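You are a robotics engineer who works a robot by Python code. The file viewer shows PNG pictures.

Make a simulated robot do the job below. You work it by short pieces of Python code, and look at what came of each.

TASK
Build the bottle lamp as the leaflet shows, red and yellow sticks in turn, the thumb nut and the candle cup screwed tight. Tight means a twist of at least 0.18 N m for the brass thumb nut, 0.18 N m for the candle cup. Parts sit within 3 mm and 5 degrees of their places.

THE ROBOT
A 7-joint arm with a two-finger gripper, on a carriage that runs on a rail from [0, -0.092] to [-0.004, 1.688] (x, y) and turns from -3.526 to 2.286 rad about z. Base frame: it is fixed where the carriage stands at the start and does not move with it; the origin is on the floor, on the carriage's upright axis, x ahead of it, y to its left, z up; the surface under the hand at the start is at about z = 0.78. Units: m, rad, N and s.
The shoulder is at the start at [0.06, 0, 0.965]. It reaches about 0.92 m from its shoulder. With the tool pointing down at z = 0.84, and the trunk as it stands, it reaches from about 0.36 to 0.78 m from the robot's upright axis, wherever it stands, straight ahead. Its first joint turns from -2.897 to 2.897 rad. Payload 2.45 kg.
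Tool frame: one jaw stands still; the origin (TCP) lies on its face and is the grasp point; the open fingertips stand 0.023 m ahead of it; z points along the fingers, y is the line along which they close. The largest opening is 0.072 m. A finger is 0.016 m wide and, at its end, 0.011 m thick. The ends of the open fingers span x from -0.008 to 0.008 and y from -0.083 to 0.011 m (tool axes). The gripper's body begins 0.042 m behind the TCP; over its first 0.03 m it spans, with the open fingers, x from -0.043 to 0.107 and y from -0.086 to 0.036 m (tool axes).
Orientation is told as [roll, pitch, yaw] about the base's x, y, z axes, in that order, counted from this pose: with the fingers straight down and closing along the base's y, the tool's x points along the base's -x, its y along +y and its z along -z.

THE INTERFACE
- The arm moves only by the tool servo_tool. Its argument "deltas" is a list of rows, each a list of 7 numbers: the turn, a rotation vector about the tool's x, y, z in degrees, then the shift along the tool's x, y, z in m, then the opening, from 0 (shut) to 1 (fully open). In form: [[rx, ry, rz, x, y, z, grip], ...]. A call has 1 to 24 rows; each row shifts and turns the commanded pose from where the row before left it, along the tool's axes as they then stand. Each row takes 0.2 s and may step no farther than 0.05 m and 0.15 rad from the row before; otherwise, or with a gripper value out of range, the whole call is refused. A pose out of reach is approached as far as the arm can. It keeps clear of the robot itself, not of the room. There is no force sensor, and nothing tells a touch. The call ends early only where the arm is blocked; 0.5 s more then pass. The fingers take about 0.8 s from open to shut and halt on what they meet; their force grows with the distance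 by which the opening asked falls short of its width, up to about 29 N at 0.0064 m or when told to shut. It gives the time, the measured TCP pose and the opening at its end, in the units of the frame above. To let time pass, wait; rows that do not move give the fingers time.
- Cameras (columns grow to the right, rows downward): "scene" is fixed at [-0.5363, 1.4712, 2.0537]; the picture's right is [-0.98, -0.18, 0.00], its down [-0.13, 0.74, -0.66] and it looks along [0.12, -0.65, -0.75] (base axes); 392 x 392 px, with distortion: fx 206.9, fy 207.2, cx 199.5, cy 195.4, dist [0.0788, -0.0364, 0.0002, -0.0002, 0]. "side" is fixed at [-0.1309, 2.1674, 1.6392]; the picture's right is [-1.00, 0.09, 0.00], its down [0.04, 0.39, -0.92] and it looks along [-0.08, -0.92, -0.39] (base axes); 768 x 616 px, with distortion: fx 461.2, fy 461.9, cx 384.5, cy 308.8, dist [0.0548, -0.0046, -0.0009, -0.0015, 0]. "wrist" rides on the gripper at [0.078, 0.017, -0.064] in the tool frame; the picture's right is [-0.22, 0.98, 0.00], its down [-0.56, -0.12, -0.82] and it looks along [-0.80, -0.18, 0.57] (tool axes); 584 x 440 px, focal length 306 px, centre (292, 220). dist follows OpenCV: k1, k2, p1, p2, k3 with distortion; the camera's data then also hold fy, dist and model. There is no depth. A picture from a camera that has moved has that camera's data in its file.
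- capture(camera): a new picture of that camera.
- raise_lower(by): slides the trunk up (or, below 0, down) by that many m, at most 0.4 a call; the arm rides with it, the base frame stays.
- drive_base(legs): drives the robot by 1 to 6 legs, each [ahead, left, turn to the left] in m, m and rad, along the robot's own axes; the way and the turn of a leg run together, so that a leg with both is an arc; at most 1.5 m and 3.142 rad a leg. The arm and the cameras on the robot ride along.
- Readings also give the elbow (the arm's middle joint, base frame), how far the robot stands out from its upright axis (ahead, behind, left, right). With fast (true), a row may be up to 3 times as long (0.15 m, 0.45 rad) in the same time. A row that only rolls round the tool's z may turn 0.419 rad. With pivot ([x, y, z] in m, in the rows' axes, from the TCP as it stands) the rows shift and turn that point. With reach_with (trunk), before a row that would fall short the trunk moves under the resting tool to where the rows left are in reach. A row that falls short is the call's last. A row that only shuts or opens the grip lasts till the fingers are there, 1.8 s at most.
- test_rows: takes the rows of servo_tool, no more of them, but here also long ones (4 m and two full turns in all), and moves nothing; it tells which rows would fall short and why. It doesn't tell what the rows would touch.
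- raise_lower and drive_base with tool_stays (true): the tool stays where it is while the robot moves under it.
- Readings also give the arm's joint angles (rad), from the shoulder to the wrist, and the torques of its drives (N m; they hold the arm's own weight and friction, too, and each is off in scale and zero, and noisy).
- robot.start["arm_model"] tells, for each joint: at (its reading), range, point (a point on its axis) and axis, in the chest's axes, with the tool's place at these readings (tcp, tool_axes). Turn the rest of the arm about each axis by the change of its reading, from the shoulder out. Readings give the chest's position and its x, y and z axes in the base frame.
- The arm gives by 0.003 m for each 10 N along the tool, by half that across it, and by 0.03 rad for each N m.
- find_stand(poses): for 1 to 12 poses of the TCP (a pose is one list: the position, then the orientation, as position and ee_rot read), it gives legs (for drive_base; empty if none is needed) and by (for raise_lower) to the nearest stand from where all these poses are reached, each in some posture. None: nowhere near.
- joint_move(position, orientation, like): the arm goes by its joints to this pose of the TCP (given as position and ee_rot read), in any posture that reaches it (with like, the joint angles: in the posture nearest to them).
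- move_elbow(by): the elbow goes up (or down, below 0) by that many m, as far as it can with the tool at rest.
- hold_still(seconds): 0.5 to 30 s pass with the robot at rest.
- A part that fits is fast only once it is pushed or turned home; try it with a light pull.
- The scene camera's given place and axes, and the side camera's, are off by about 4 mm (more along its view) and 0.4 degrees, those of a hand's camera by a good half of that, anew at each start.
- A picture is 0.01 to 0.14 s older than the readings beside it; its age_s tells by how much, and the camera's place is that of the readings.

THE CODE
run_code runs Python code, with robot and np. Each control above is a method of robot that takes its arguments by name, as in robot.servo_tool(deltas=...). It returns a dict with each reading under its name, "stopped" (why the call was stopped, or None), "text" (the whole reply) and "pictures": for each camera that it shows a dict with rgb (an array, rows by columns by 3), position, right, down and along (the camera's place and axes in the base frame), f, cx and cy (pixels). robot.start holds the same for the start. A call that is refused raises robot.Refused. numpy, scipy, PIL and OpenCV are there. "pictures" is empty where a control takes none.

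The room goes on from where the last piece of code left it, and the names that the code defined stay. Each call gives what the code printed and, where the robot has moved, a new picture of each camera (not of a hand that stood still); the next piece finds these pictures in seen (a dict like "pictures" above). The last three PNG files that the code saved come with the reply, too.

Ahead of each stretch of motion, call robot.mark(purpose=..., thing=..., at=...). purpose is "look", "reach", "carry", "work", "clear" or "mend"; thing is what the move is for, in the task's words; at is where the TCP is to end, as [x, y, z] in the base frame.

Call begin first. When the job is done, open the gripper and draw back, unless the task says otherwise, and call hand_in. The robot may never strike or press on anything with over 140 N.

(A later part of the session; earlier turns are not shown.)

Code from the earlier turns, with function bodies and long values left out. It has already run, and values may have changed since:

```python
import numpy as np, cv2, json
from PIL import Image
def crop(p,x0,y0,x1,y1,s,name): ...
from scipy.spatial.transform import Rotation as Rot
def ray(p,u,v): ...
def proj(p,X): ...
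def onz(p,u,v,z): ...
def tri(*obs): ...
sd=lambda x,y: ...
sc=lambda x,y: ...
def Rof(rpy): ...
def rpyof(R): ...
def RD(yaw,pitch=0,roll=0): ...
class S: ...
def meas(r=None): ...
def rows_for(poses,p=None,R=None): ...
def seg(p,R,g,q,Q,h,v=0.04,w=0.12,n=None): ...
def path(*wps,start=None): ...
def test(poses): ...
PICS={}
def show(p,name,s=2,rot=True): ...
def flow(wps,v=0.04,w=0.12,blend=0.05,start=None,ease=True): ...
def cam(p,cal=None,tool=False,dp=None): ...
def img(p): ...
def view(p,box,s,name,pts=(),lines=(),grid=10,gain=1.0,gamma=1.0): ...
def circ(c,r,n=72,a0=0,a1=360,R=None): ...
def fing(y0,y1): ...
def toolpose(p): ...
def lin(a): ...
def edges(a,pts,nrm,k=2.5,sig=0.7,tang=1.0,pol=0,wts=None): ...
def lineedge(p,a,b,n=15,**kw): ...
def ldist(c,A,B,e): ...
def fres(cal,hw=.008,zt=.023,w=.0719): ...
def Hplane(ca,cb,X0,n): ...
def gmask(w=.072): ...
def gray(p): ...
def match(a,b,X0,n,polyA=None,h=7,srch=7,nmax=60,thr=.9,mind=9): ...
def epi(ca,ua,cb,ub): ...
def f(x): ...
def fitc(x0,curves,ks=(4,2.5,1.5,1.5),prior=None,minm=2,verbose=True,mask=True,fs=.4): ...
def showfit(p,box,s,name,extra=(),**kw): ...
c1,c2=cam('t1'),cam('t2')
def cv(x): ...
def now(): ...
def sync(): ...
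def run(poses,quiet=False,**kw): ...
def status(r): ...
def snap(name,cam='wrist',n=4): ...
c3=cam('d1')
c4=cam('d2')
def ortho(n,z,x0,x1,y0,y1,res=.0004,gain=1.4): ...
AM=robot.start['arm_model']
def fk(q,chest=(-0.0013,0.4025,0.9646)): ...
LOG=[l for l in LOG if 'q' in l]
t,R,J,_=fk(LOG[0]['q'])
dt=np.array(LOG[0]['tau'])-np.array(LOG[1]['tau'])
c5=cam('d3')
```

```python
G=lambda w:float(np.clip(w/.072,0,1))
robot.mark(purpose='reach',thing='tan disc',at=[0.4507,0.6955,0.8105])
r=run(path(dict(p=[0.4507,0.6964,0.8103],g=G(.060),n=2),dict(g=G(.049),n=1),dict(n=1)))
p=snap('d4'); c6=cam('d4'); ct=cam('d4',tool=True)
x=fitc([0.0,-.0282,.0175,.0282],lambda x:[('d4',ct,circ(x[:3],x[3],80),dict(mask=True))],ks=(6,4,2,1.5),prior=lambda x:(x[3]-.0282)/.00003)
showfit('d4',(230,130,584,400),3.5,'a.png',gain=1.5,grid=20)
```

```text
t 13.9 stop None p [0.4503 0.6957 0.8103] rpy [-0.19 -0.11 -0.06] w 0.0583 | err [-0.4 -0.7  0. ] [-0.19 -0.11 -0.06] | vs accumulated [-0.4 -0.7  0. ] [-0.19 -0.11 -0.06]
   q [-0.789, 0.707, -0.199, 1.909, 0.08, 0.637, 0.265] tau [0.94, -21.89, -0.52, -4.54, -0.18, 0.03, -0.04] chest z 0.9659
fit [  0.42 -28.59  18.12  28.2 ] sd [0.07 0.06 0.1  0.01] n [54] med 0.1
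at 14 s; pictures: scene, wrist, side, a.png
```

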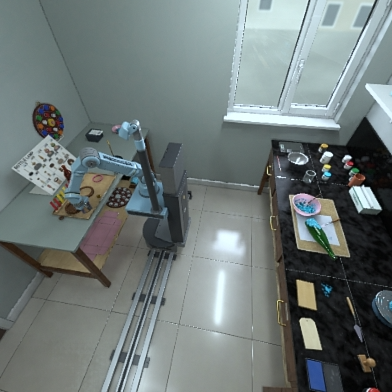

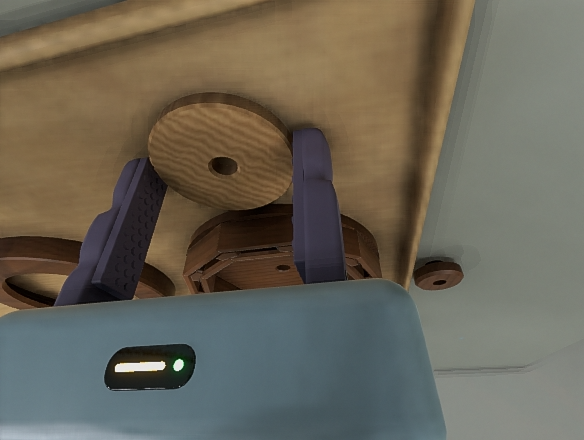

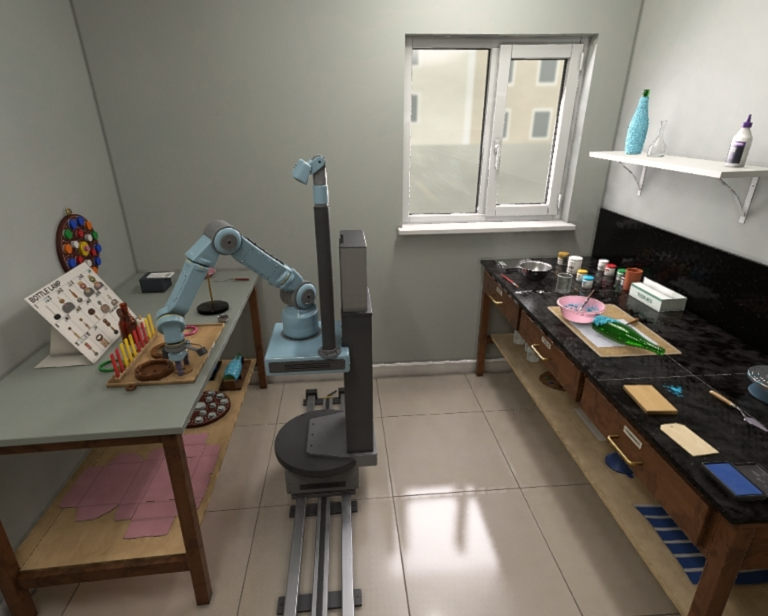

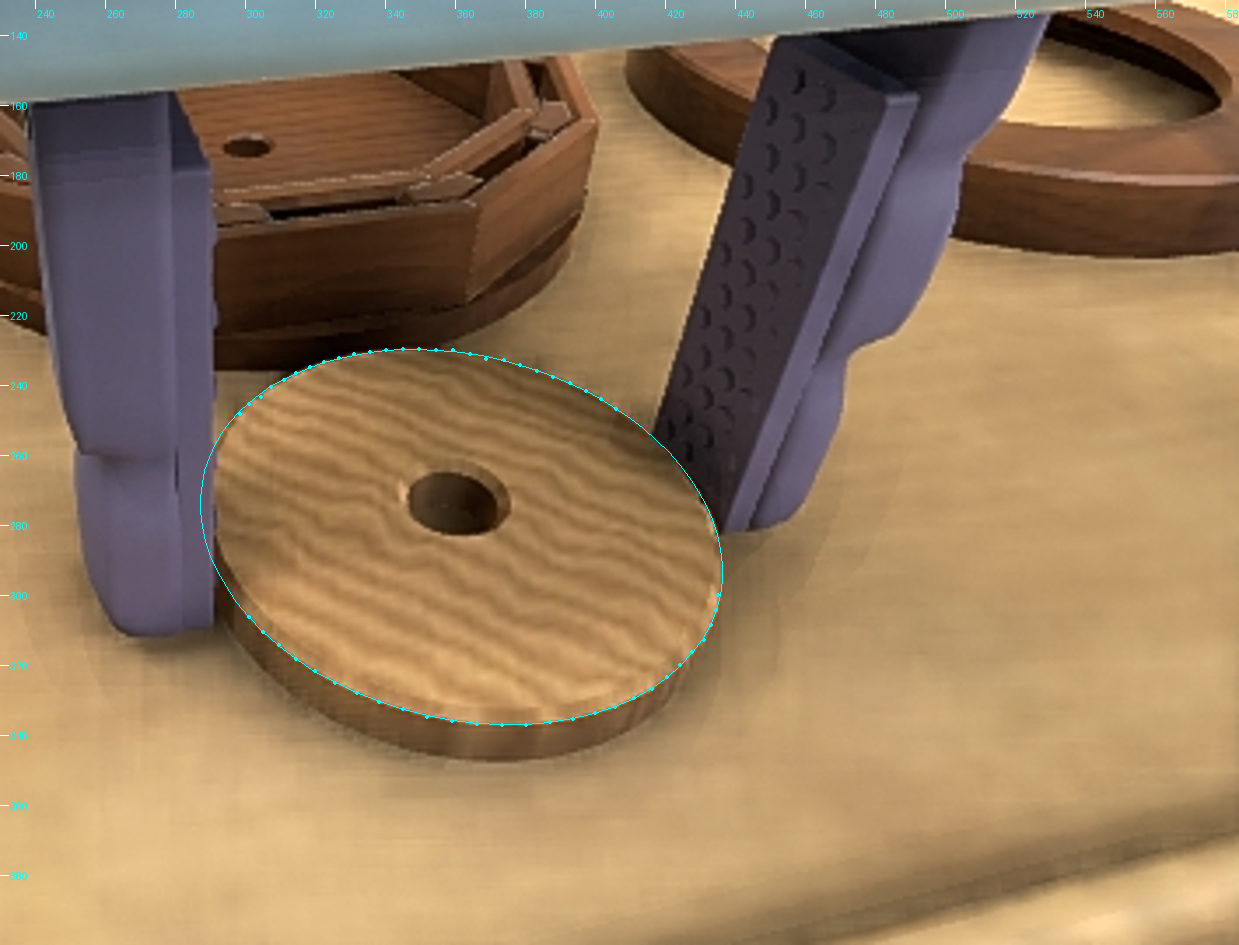

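```python
robot.mark(purpose='carry',thing='tan disc',at=[0.523,0.10,1.03])
ps=flow([dict(p=[0.4507,0.6964,0.87],b=.04),dict(p=[0.455,0.25,1.06],R=RD(-90))],v=.045,w=.14)
test(ps)
r=run(ps)
p=snap('r1'); view('r1',(0,100,584,440),2.4,'a.png',grid=20)
```

```text
every row is in reach
t 17.2 stop None p [0.4546 0.2482 1.0586] rpy [ -0.13   0.12 -89.95] w 0.0583 | err [-0.4 -1.8 -1.4] [0.12 0.13 0.05] | vs accumulated [-0.4 -1.8 -1.4] [0.12 0.13 0.05]
   q [-0.318, 0.283, -0.85, 1.841, -0.14, 1.33, 0.581] tau [1.17, -12.59, -1.1, -7.34, -0.08, 0.1, -0.07] chest z 0.9647
at 17 s; pictures: scene, wrist, side, a.png
```

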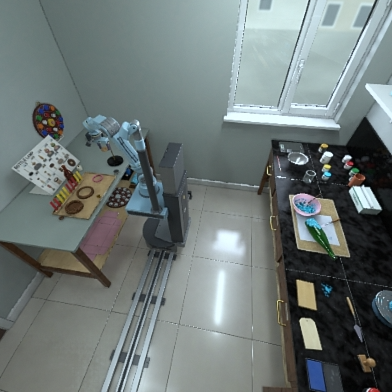

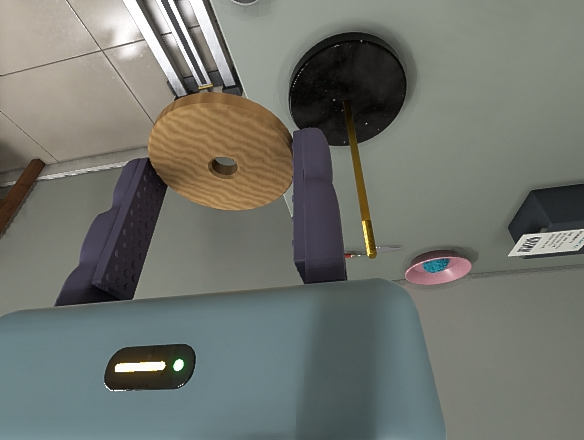

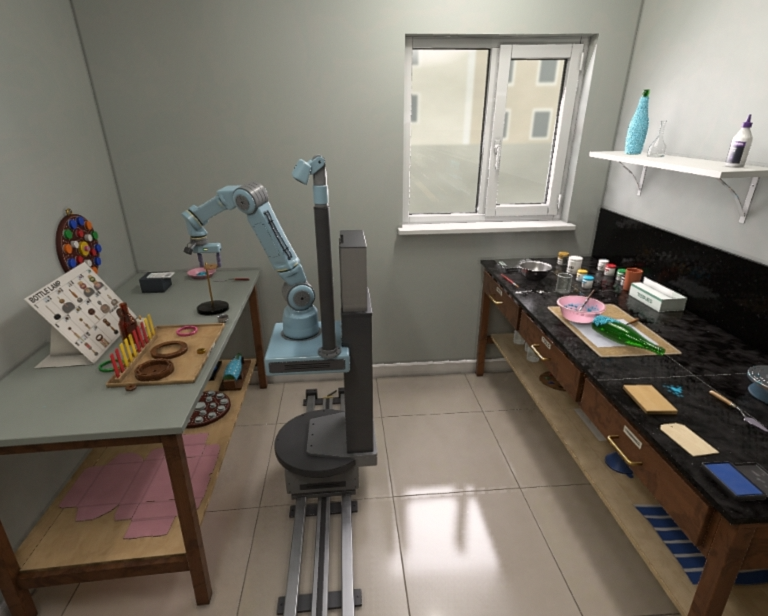

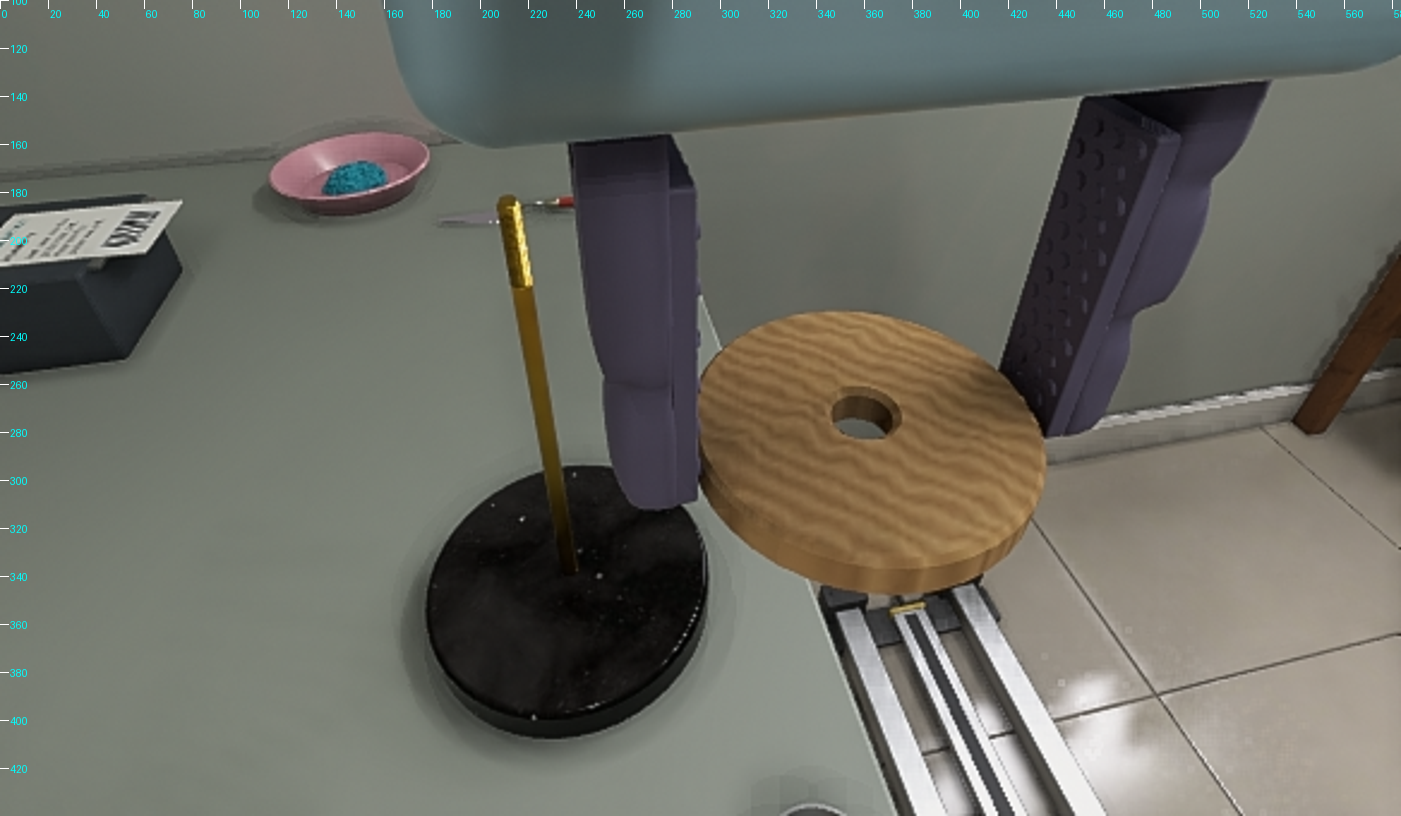

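```python
def sil(c,axis_pt,r,z0,z1,side,n=20,r1=None,R=None):
    """silhouette line of a vertical cylinder/cone seen from camera c"""
    A=np.array(axis_pt,float)[:2]; d=c['position'][:2]-A; D=np.linalg.norm(d); a=np.arctan2(d[1],d[0])
    zs=np.linspace(z0,z1,n); rs=np.linspace(r,r if r1 is None else r1,n); an=a+side*np.arccos(rs/D)
    return np.stack([A[0]+rs*np.cos(an),A[1]+rs*np.sin(an),zs],1)
def azi(c,A): d=c['position'][:2]-np.array(A)[:2]; return np.degrees(np.arctan2(d[1],d[0]))
cr=cam('r1'); cw=cam('w0')
print(onz(cr,237,338,.80))
def cv(x):
    cx,cy,zt,zb,r,rr=x; a=azi(cr,x); b=azi(cw,x)
    return [('r1',cr,circ([cx,cy,zt],r,50,a+85,a+275),{}),('r1',cr,circ([cx,cy,zb],r,40,a-70,a+70),{}),
            ('w0',cw,circ([cx,cy,zt],r,50,b+85,b+275),{}),('w0',cw,circ([cx,cy,zb],r,40,b-70,b+70),{}),
            ('r1',cr,sil(cr,x,rr,.87,.955,1),{}),('r1',cr,sil(cr,x,rr,.87,.955,-1),{})]
q=onz(cr,237,338,.80)
xb=fitc([q[0],q[1],.80,.783,.07,.004],cv,ks=(5,3,2,1.5))
showfit('r1',(165,170,305,420),4.5,'a.png'); showfit('w0',(0,380,180,440),6,'b.png')
view('r1',(195,172,235,232),16,'c.png',grid=5,pts=[proj(cr,[[xb[0],xb[1],z] for z in np.arange(.96,1.011,.01)])])
```

```text
[0.4877 0.1002 0.8   ]
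fit [486.99 101.79 801.01 782.52  68.69   3.72] sd [0.05 0.23 0.35 0.56 0.16 0.05] n [35, 40, 10, 0, 20, 20] med 0.11
at 17 s; pictures: a.png, b.png, c.png
```

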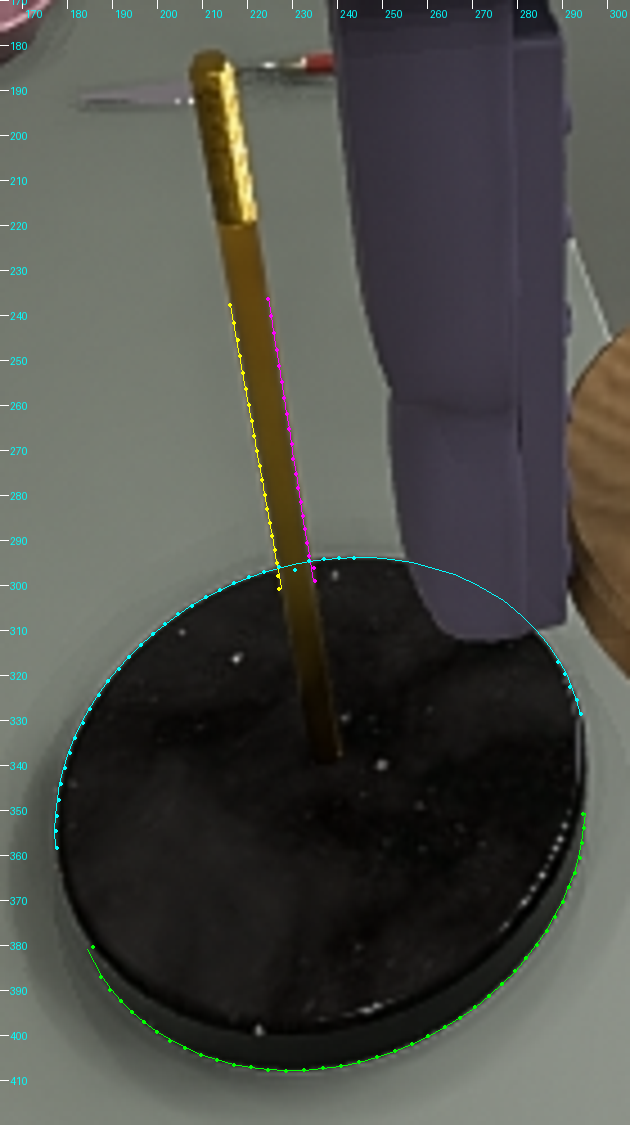

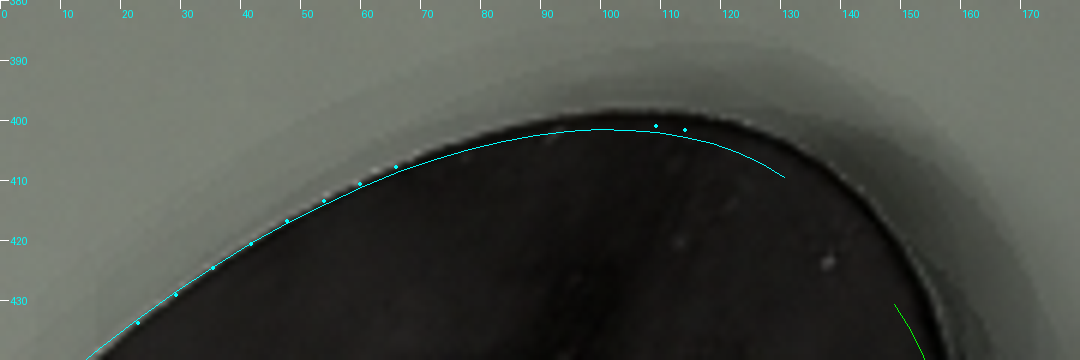

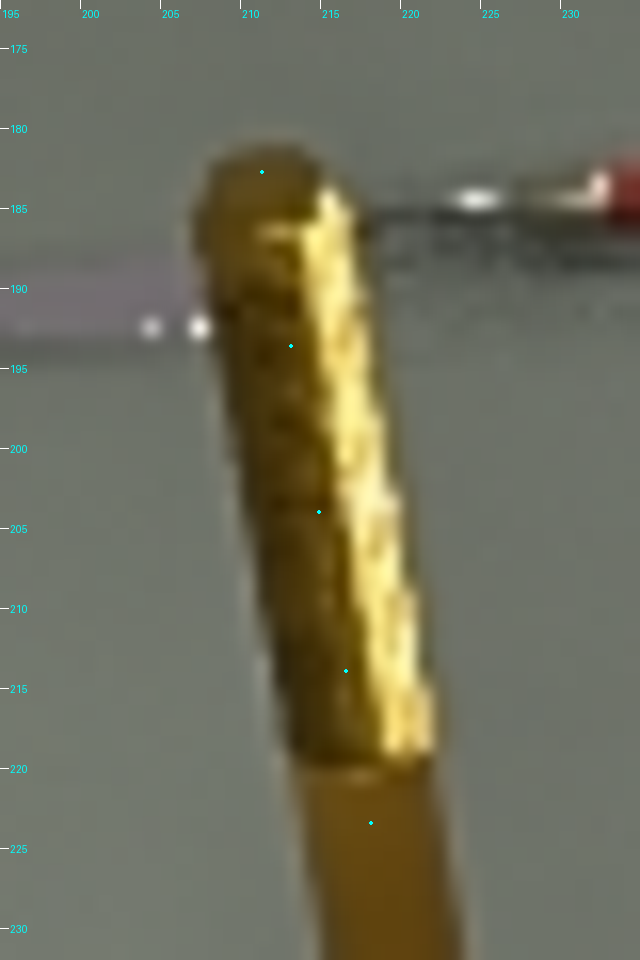

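```python
ROD=np.array([0.488,0.101,1.009])
held=np.array([0.0004,-0.0286,0.025])   # bottom centre of disc in tool frame
def tcp_for(X,R,h): return np.array(X,float)-R@h
R=RD(-90); tgt=tcp_for(ROD+[0,0,.056],R,held)
robot.mark(purpose='carry',thing='tan disc',at=tgt.tolist())
r=run(flow([dict(p=tgt,R=R)]))
p=snap('r2'); view('r2',(200,130,520,440),4,'a.png',grid=20,pts=[proj(cam('r2'),[[ROD[0],ROD[1],z] for z in np.arange(.9,1.011,.01)])])
view('w0',(200,130,584,440),3.5,'b.png',grid=20); view('r1',(0,140,260,270),5,'c.png',grid=10)
```

```text
t 18.8 stop None p [0.5164 0.1003 1.0904] rpy [ -0.21   0.07 -89.78] w 0.0583 | err [-0.2 -0.3  0.4] [0.07 0.21 0.22] | vs accumulated [-0.2 -0.3  0.4] [0.07 0.21 0.22]
   q [0.145, 0.581, -0.756, 1.299, -0.126, 1.695, 0.173] tau [0.45, -20.11, -3.03, -7.21, -0.13, -0.07, 0.03] chest z 0.9647
at 19 s; pictures: scene, wrist, side, a.png, b.png, c.png
```

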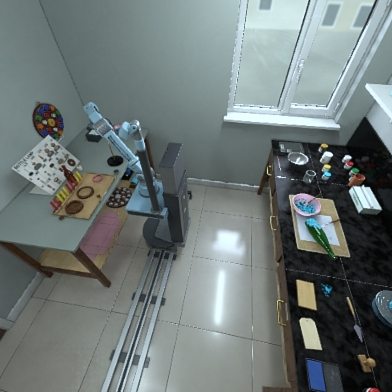

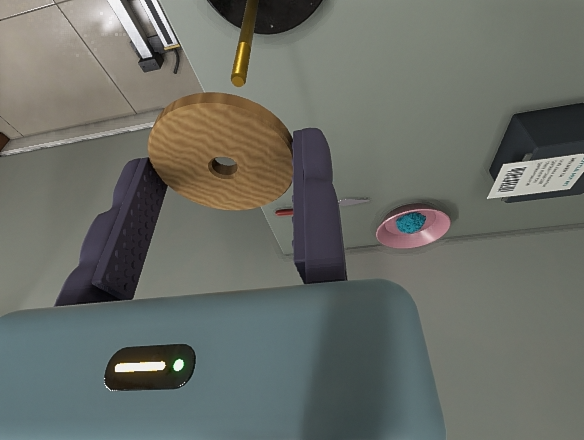

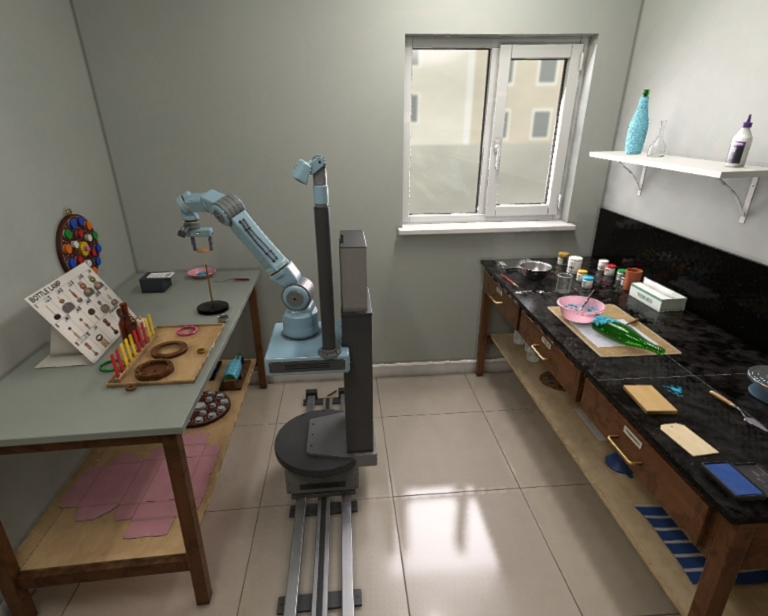

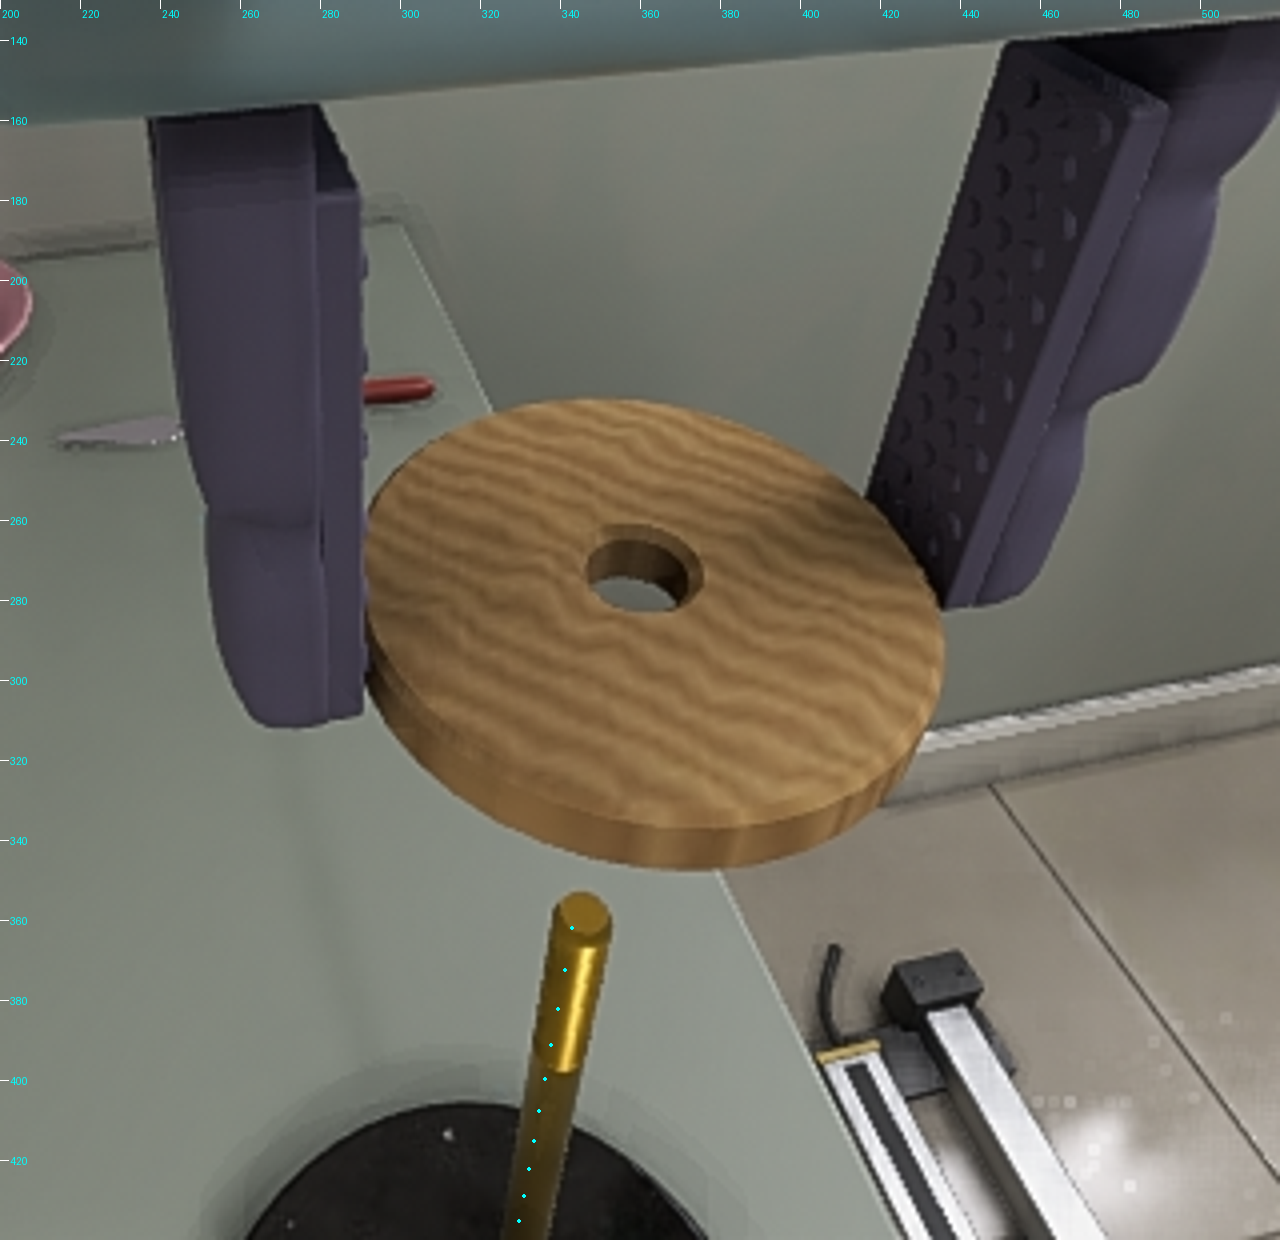

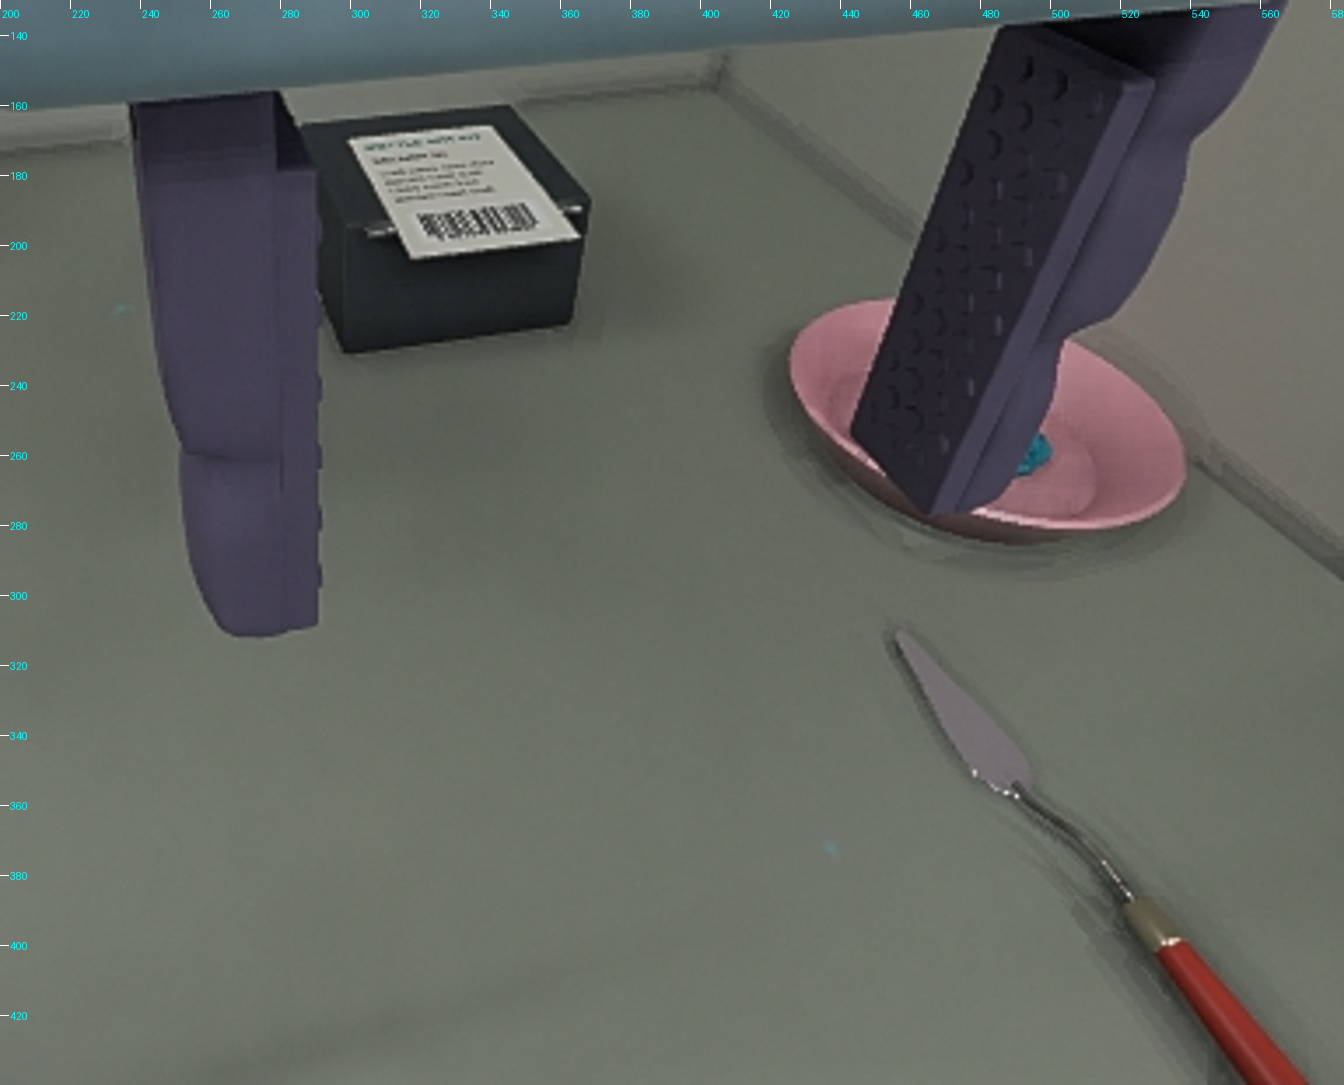

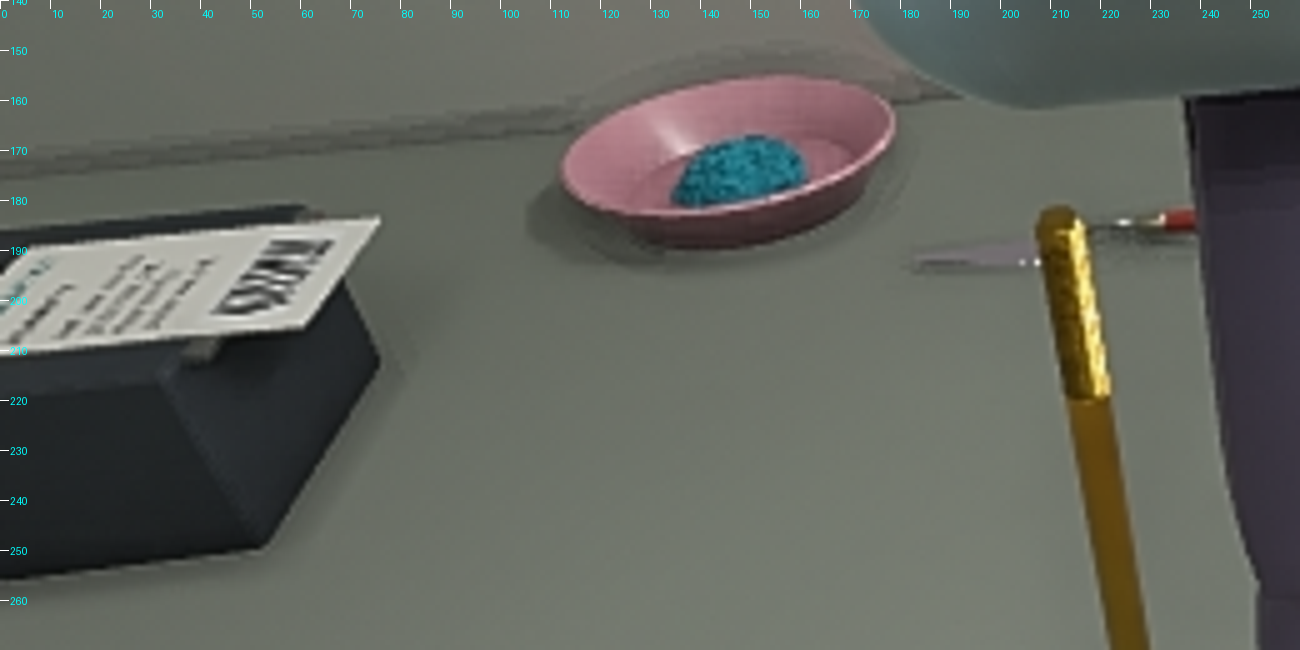

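```python
view('r2',(0,215,130,345),9,'a.png',grid=10,gain=1.3)
a=view('w0',(285,155,375,240),8,None,gain=1.4); b=view('r1',(0,175,90,260),8,None,gain=1.4)
Image.fromarray(np.hstack([np.array(a),np.array(b)])).save('b.png')
a=view('w0',(0,390,160,440),8,None,gain=3); b=view('r2',(250,395,410,440),8,None,gain=3); c=view('r1',(160,290,320,360),8,None,gain=3)
Image.fromarray(np.vstack([np.array(a),np.array(b),np.array(c)])).save('c.png')
```

```text
at 19 s; pictures: a.png, b.png, c.png
```

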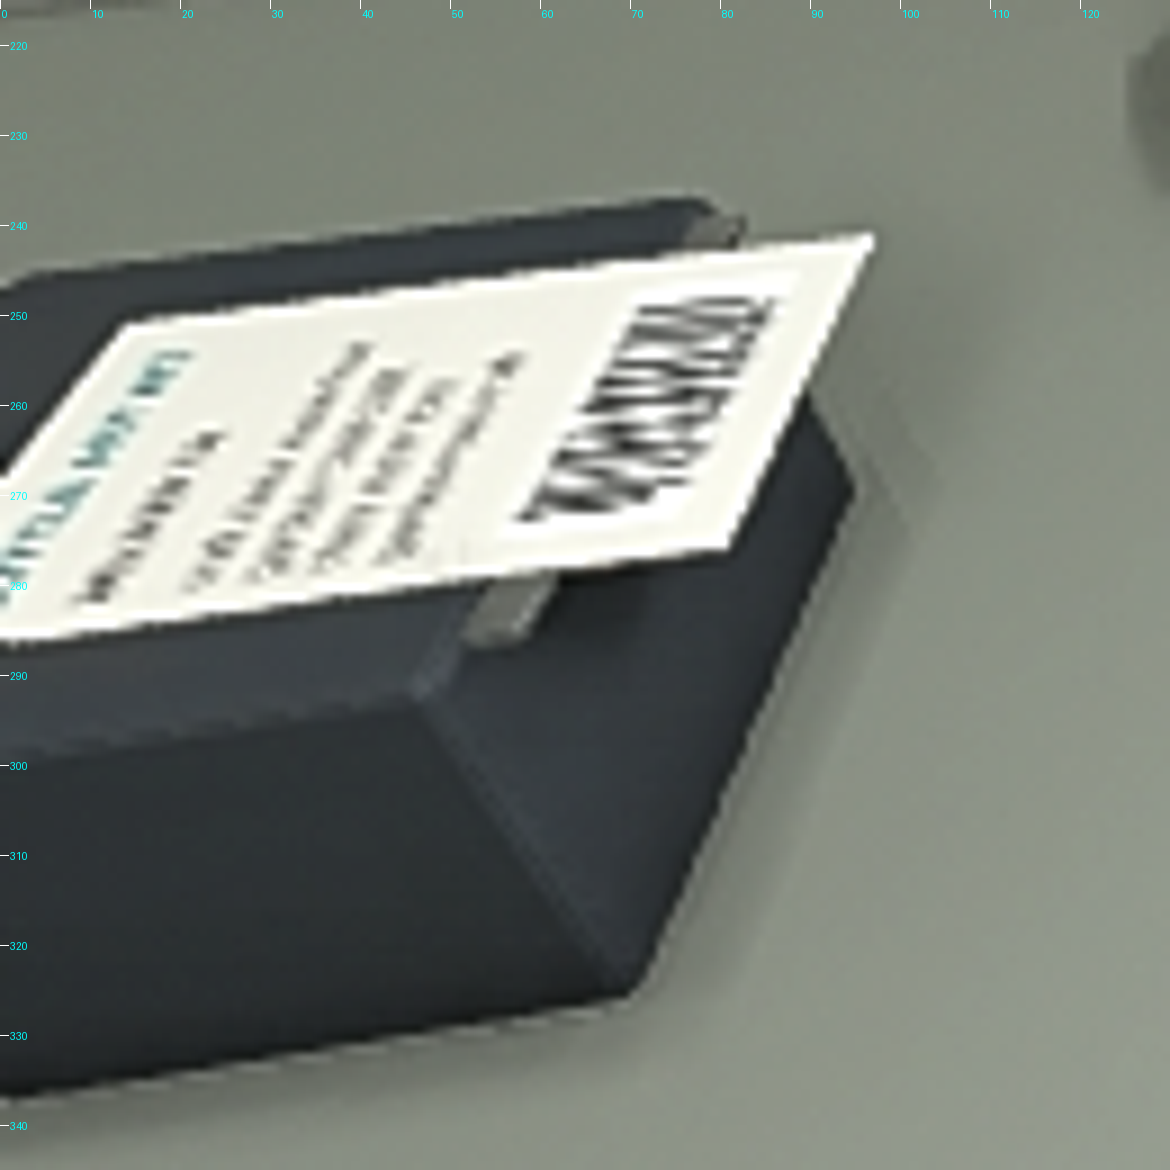

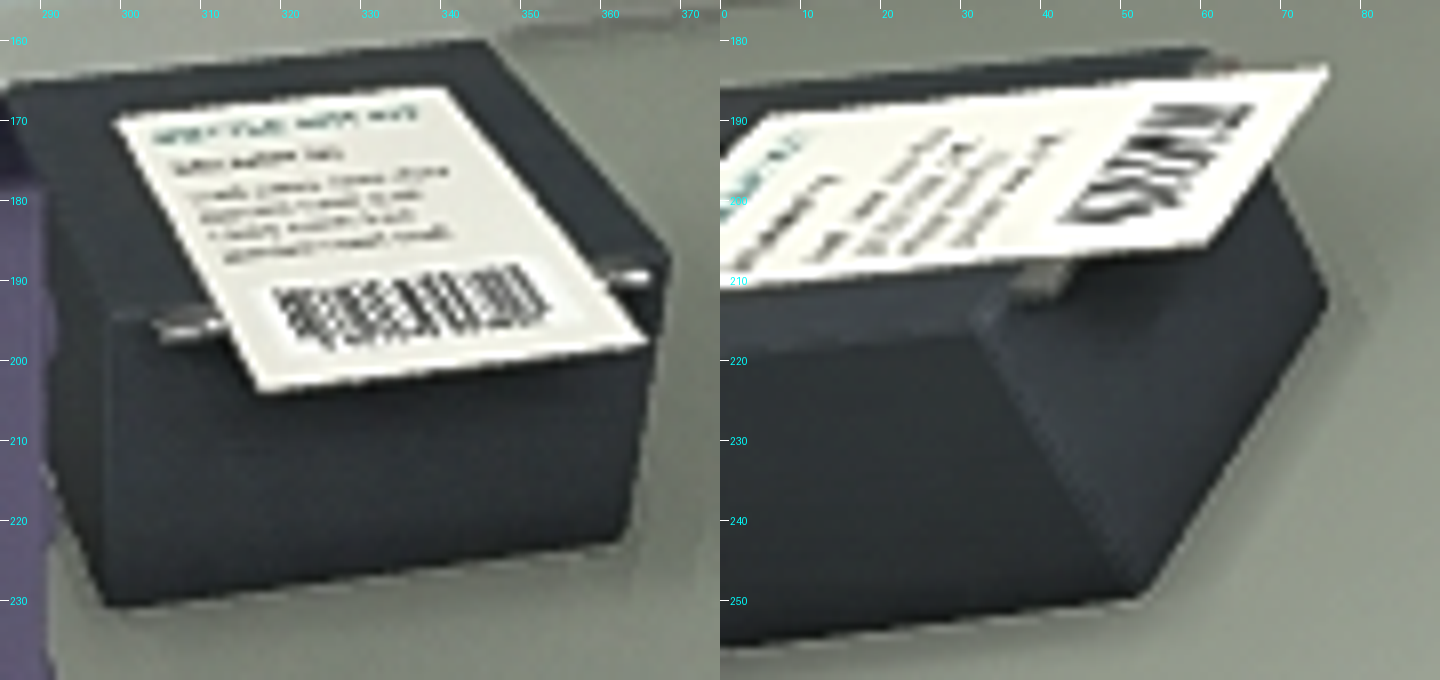

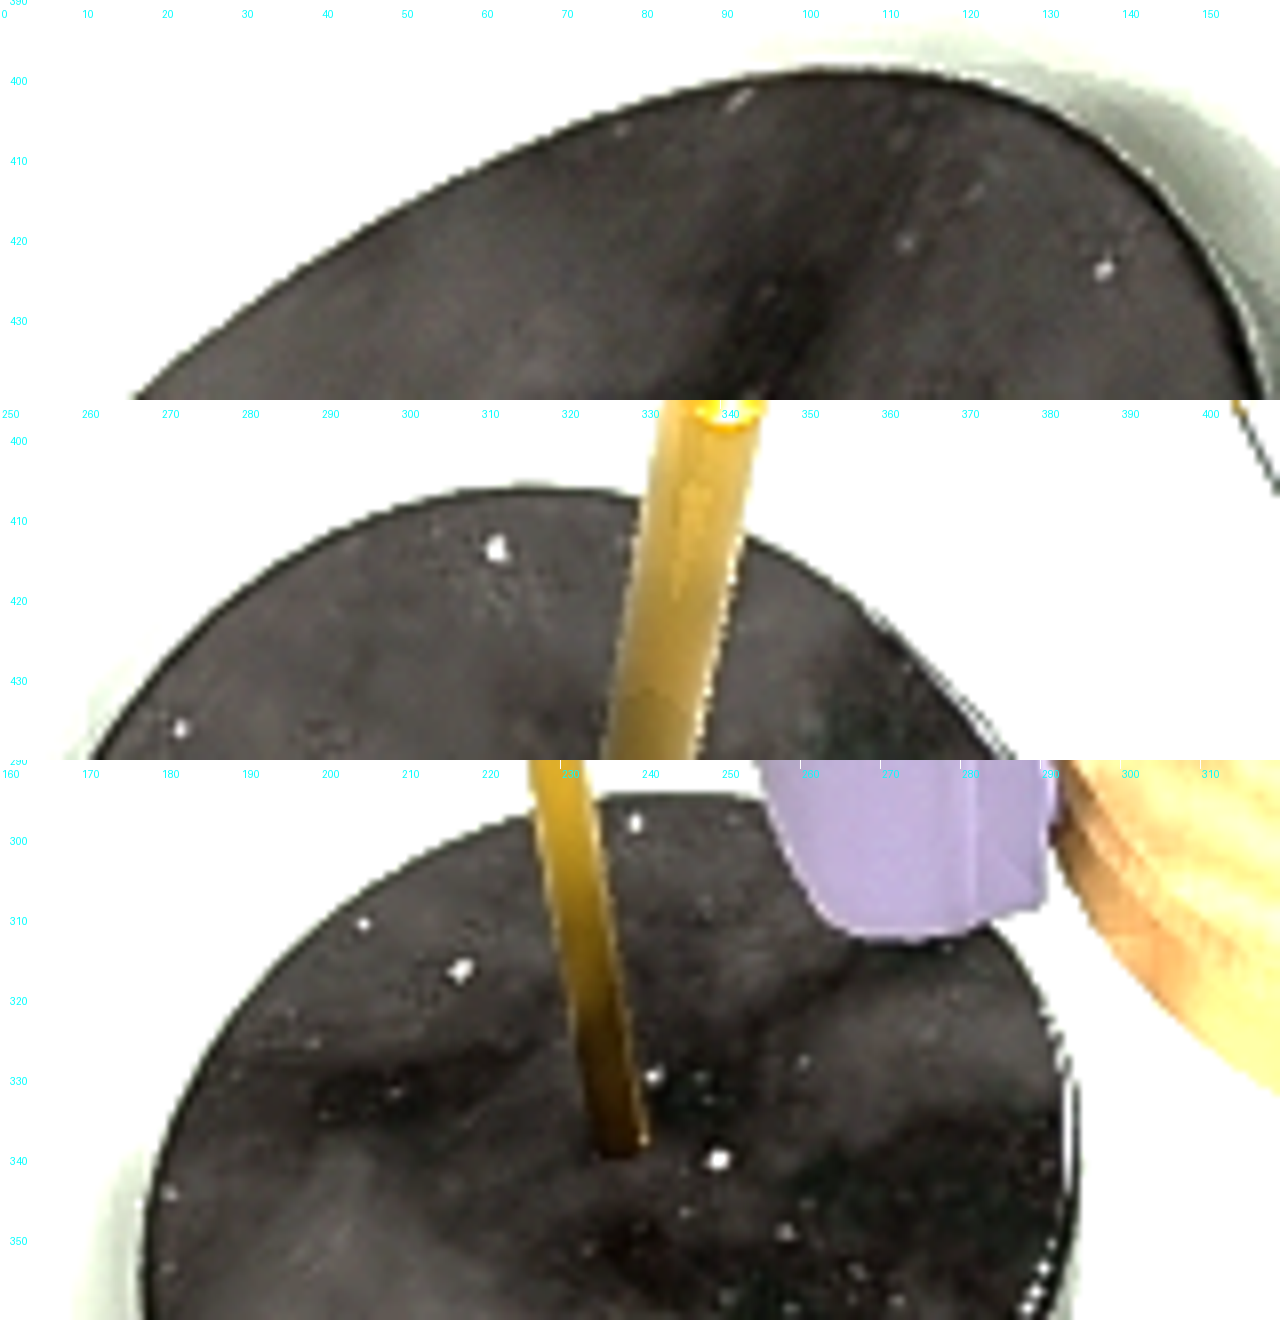

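```python
from scipy.sparse import lil_matrix
TR=[{'w0':(317.3,204.2),'r1':(60.9,205.7),'r2':(81.1,275.8)},{'w0':(366.2,197.8),'r1':(76.6,183.2),'r2':(97.6,240.8)},{'w0':(340.4,165.9),'r1':(5.8,189.0),'r2':(13.7,250.9)},
    {'r1':(239.3,297.8),'r2':(311.9,413.4)},{'r1':(205.3,310.3),'r2':(272.4,436.0)},{'r1':(211.6,183.7),'r2':(345.3,358.2)},
    {'t1':(451/2.5,968/2.5),'t2':(867/2.5,609/2.5),'d1':(334.5,167.5),'d2':(320.5,180.2),'d3':(309.1,171.6),'d4':(300.6,171.4)}]
for t in TR: print(tri(*[(cam(k),*v) for k,v in t.items()]))
print(onz(cam('w0'),138,423.4,.802))
CUR=[]   # (name, x0, fn(x,C)->list of (pic,pts3D), obs)
def addcur(name,x0,fn,**kw):
    C={k:cam(k) for k in PICS if PICS[k]['rgb'].shape[1]==584}
    x=fitc(x0,lambda x:[(p,C[p],X,o) for p,X,o in fn(x,C)],**kw)
    # refine the edge points per view
    obs=[]
    for (p,X,o),(e,n,ok) in zip(fn(x,C),fitc.obs):
        o=dict(o); mk=o.pop('mask',True); mm=o.pop('minm',2); ex=o.pop('ex',()); o.pop('kmax',0); uv=proj(C[p],X)
        e,m,ok=edges(img(p),uv,n,k=kw.get('ks',(3,))[-1],**o); ok&=m>mm
        if mk:
            g=gmask(PICS[p]['w']); ii=np.clip(e.astype(int),0,[583,439]); ok&=g[ii[:,1],ii[:,0]]>0
        obs.append((e,n,ok))
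    CUR[:]=[c for c in CUR if c[0]!=name]; CUR.append([name,x,fn,obs]); return x
A0={k:azi(cam(k),ROD) for k in ('w0','r1','r2')}
def fbase(x,C):
    cx,cy,zt,zb,r,rr=x; a,b,c=A0['r1'],A0['w0'],A0['r2']; o=dict(minm=8)
    return [('r1',circ([cx,cy,zt],r,30,a+100,a+260),o),('r1',circ([cx,cy,zb],r,24,a-65,a+65),o),('w0',circ([cx,cy,zt],r,40,b+100,b+260),o),('r2',circ([cx,cy,zt],r,30,c+125,c+235),o),
            ('r1',sil(C['r1'],x,rr,.88,.965,1,10),{}),('r1',sil(C['r1'],x,rr,.88,.965,-1,10),{}),('r2',sil(C['r2'],x,rr,.975,1.005,1,8),{}),('r2',sil(C['r2'],x,rr,.975,1.005,-1,8),{})]
xb=addcur('base',[.487,.100,.801,.782,.069,.0037],fbase,ks=(9,7,6),fs=3)
def fplate(x,C): return [('r1',circ(x[:3],x[3],24,190,350),dict(minm=4)),('r2',circ(x[:3],x[3],24,190,350),dict(minm=4)),('w0',circ(x[:3],x[3],30,-100,80),dict(minm=4))]
q=onz(cam('r1'),146,168,.805); print(q)
xp=addcur('plate',[q[0],q[1],.805,.072],fplate,ks=(7,5,3),fs=2)
showfit('r2',(120,180,220,250),6,'a.png'); showfit('w0',(415,200,550,300),5,'b.png'); showfit('r1',(100,145,190,200),6,'c.png')
```

```text
(array([ 0.7511, -0.1704,  0.8553]), [0.0014, 0.0016, 0.0016])
(array([ 0.7512, -0.2468,  0.8565]), [0.0014, 0.0014, 0.0016])
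(array([ 0.8657, -0.2466,  0.8569]), [0.0011, 0.0008, 0.0012])
(array([0.4795, 0.0385, 0.8001]), [0.001, 0.001])
(array([0.5243, 0.0508, 0.8007]), [0.0011, 0.0011])
(array([0.4864, 0.0986, 1.008 ]), [0.0008, 0.0008])
(array([0.5491, 0.6665, 0.7898]), [0.0011, 0.0013, 0.0014, 0.0003, 0.0002, 0.0009])
[0.5277 0.051  0.802 ]
fit [487.55 100.14 799.39 783.13  70.27   2.65] sd [0.04 0.07 0.29 0.56 0.16 0.04] n [19, 25, 17, 24, 5, 10, 8, 8] med 0.73
[ 0.6695 -0.4025  0.805 ]
fit [ 664.29 -391.18  810.81   73.33] sd [0.38 0.77 0.58 0.34] n [25, 25, 13] med 0.21
at 19 s; pictures: a.png, b.png, c.png
```

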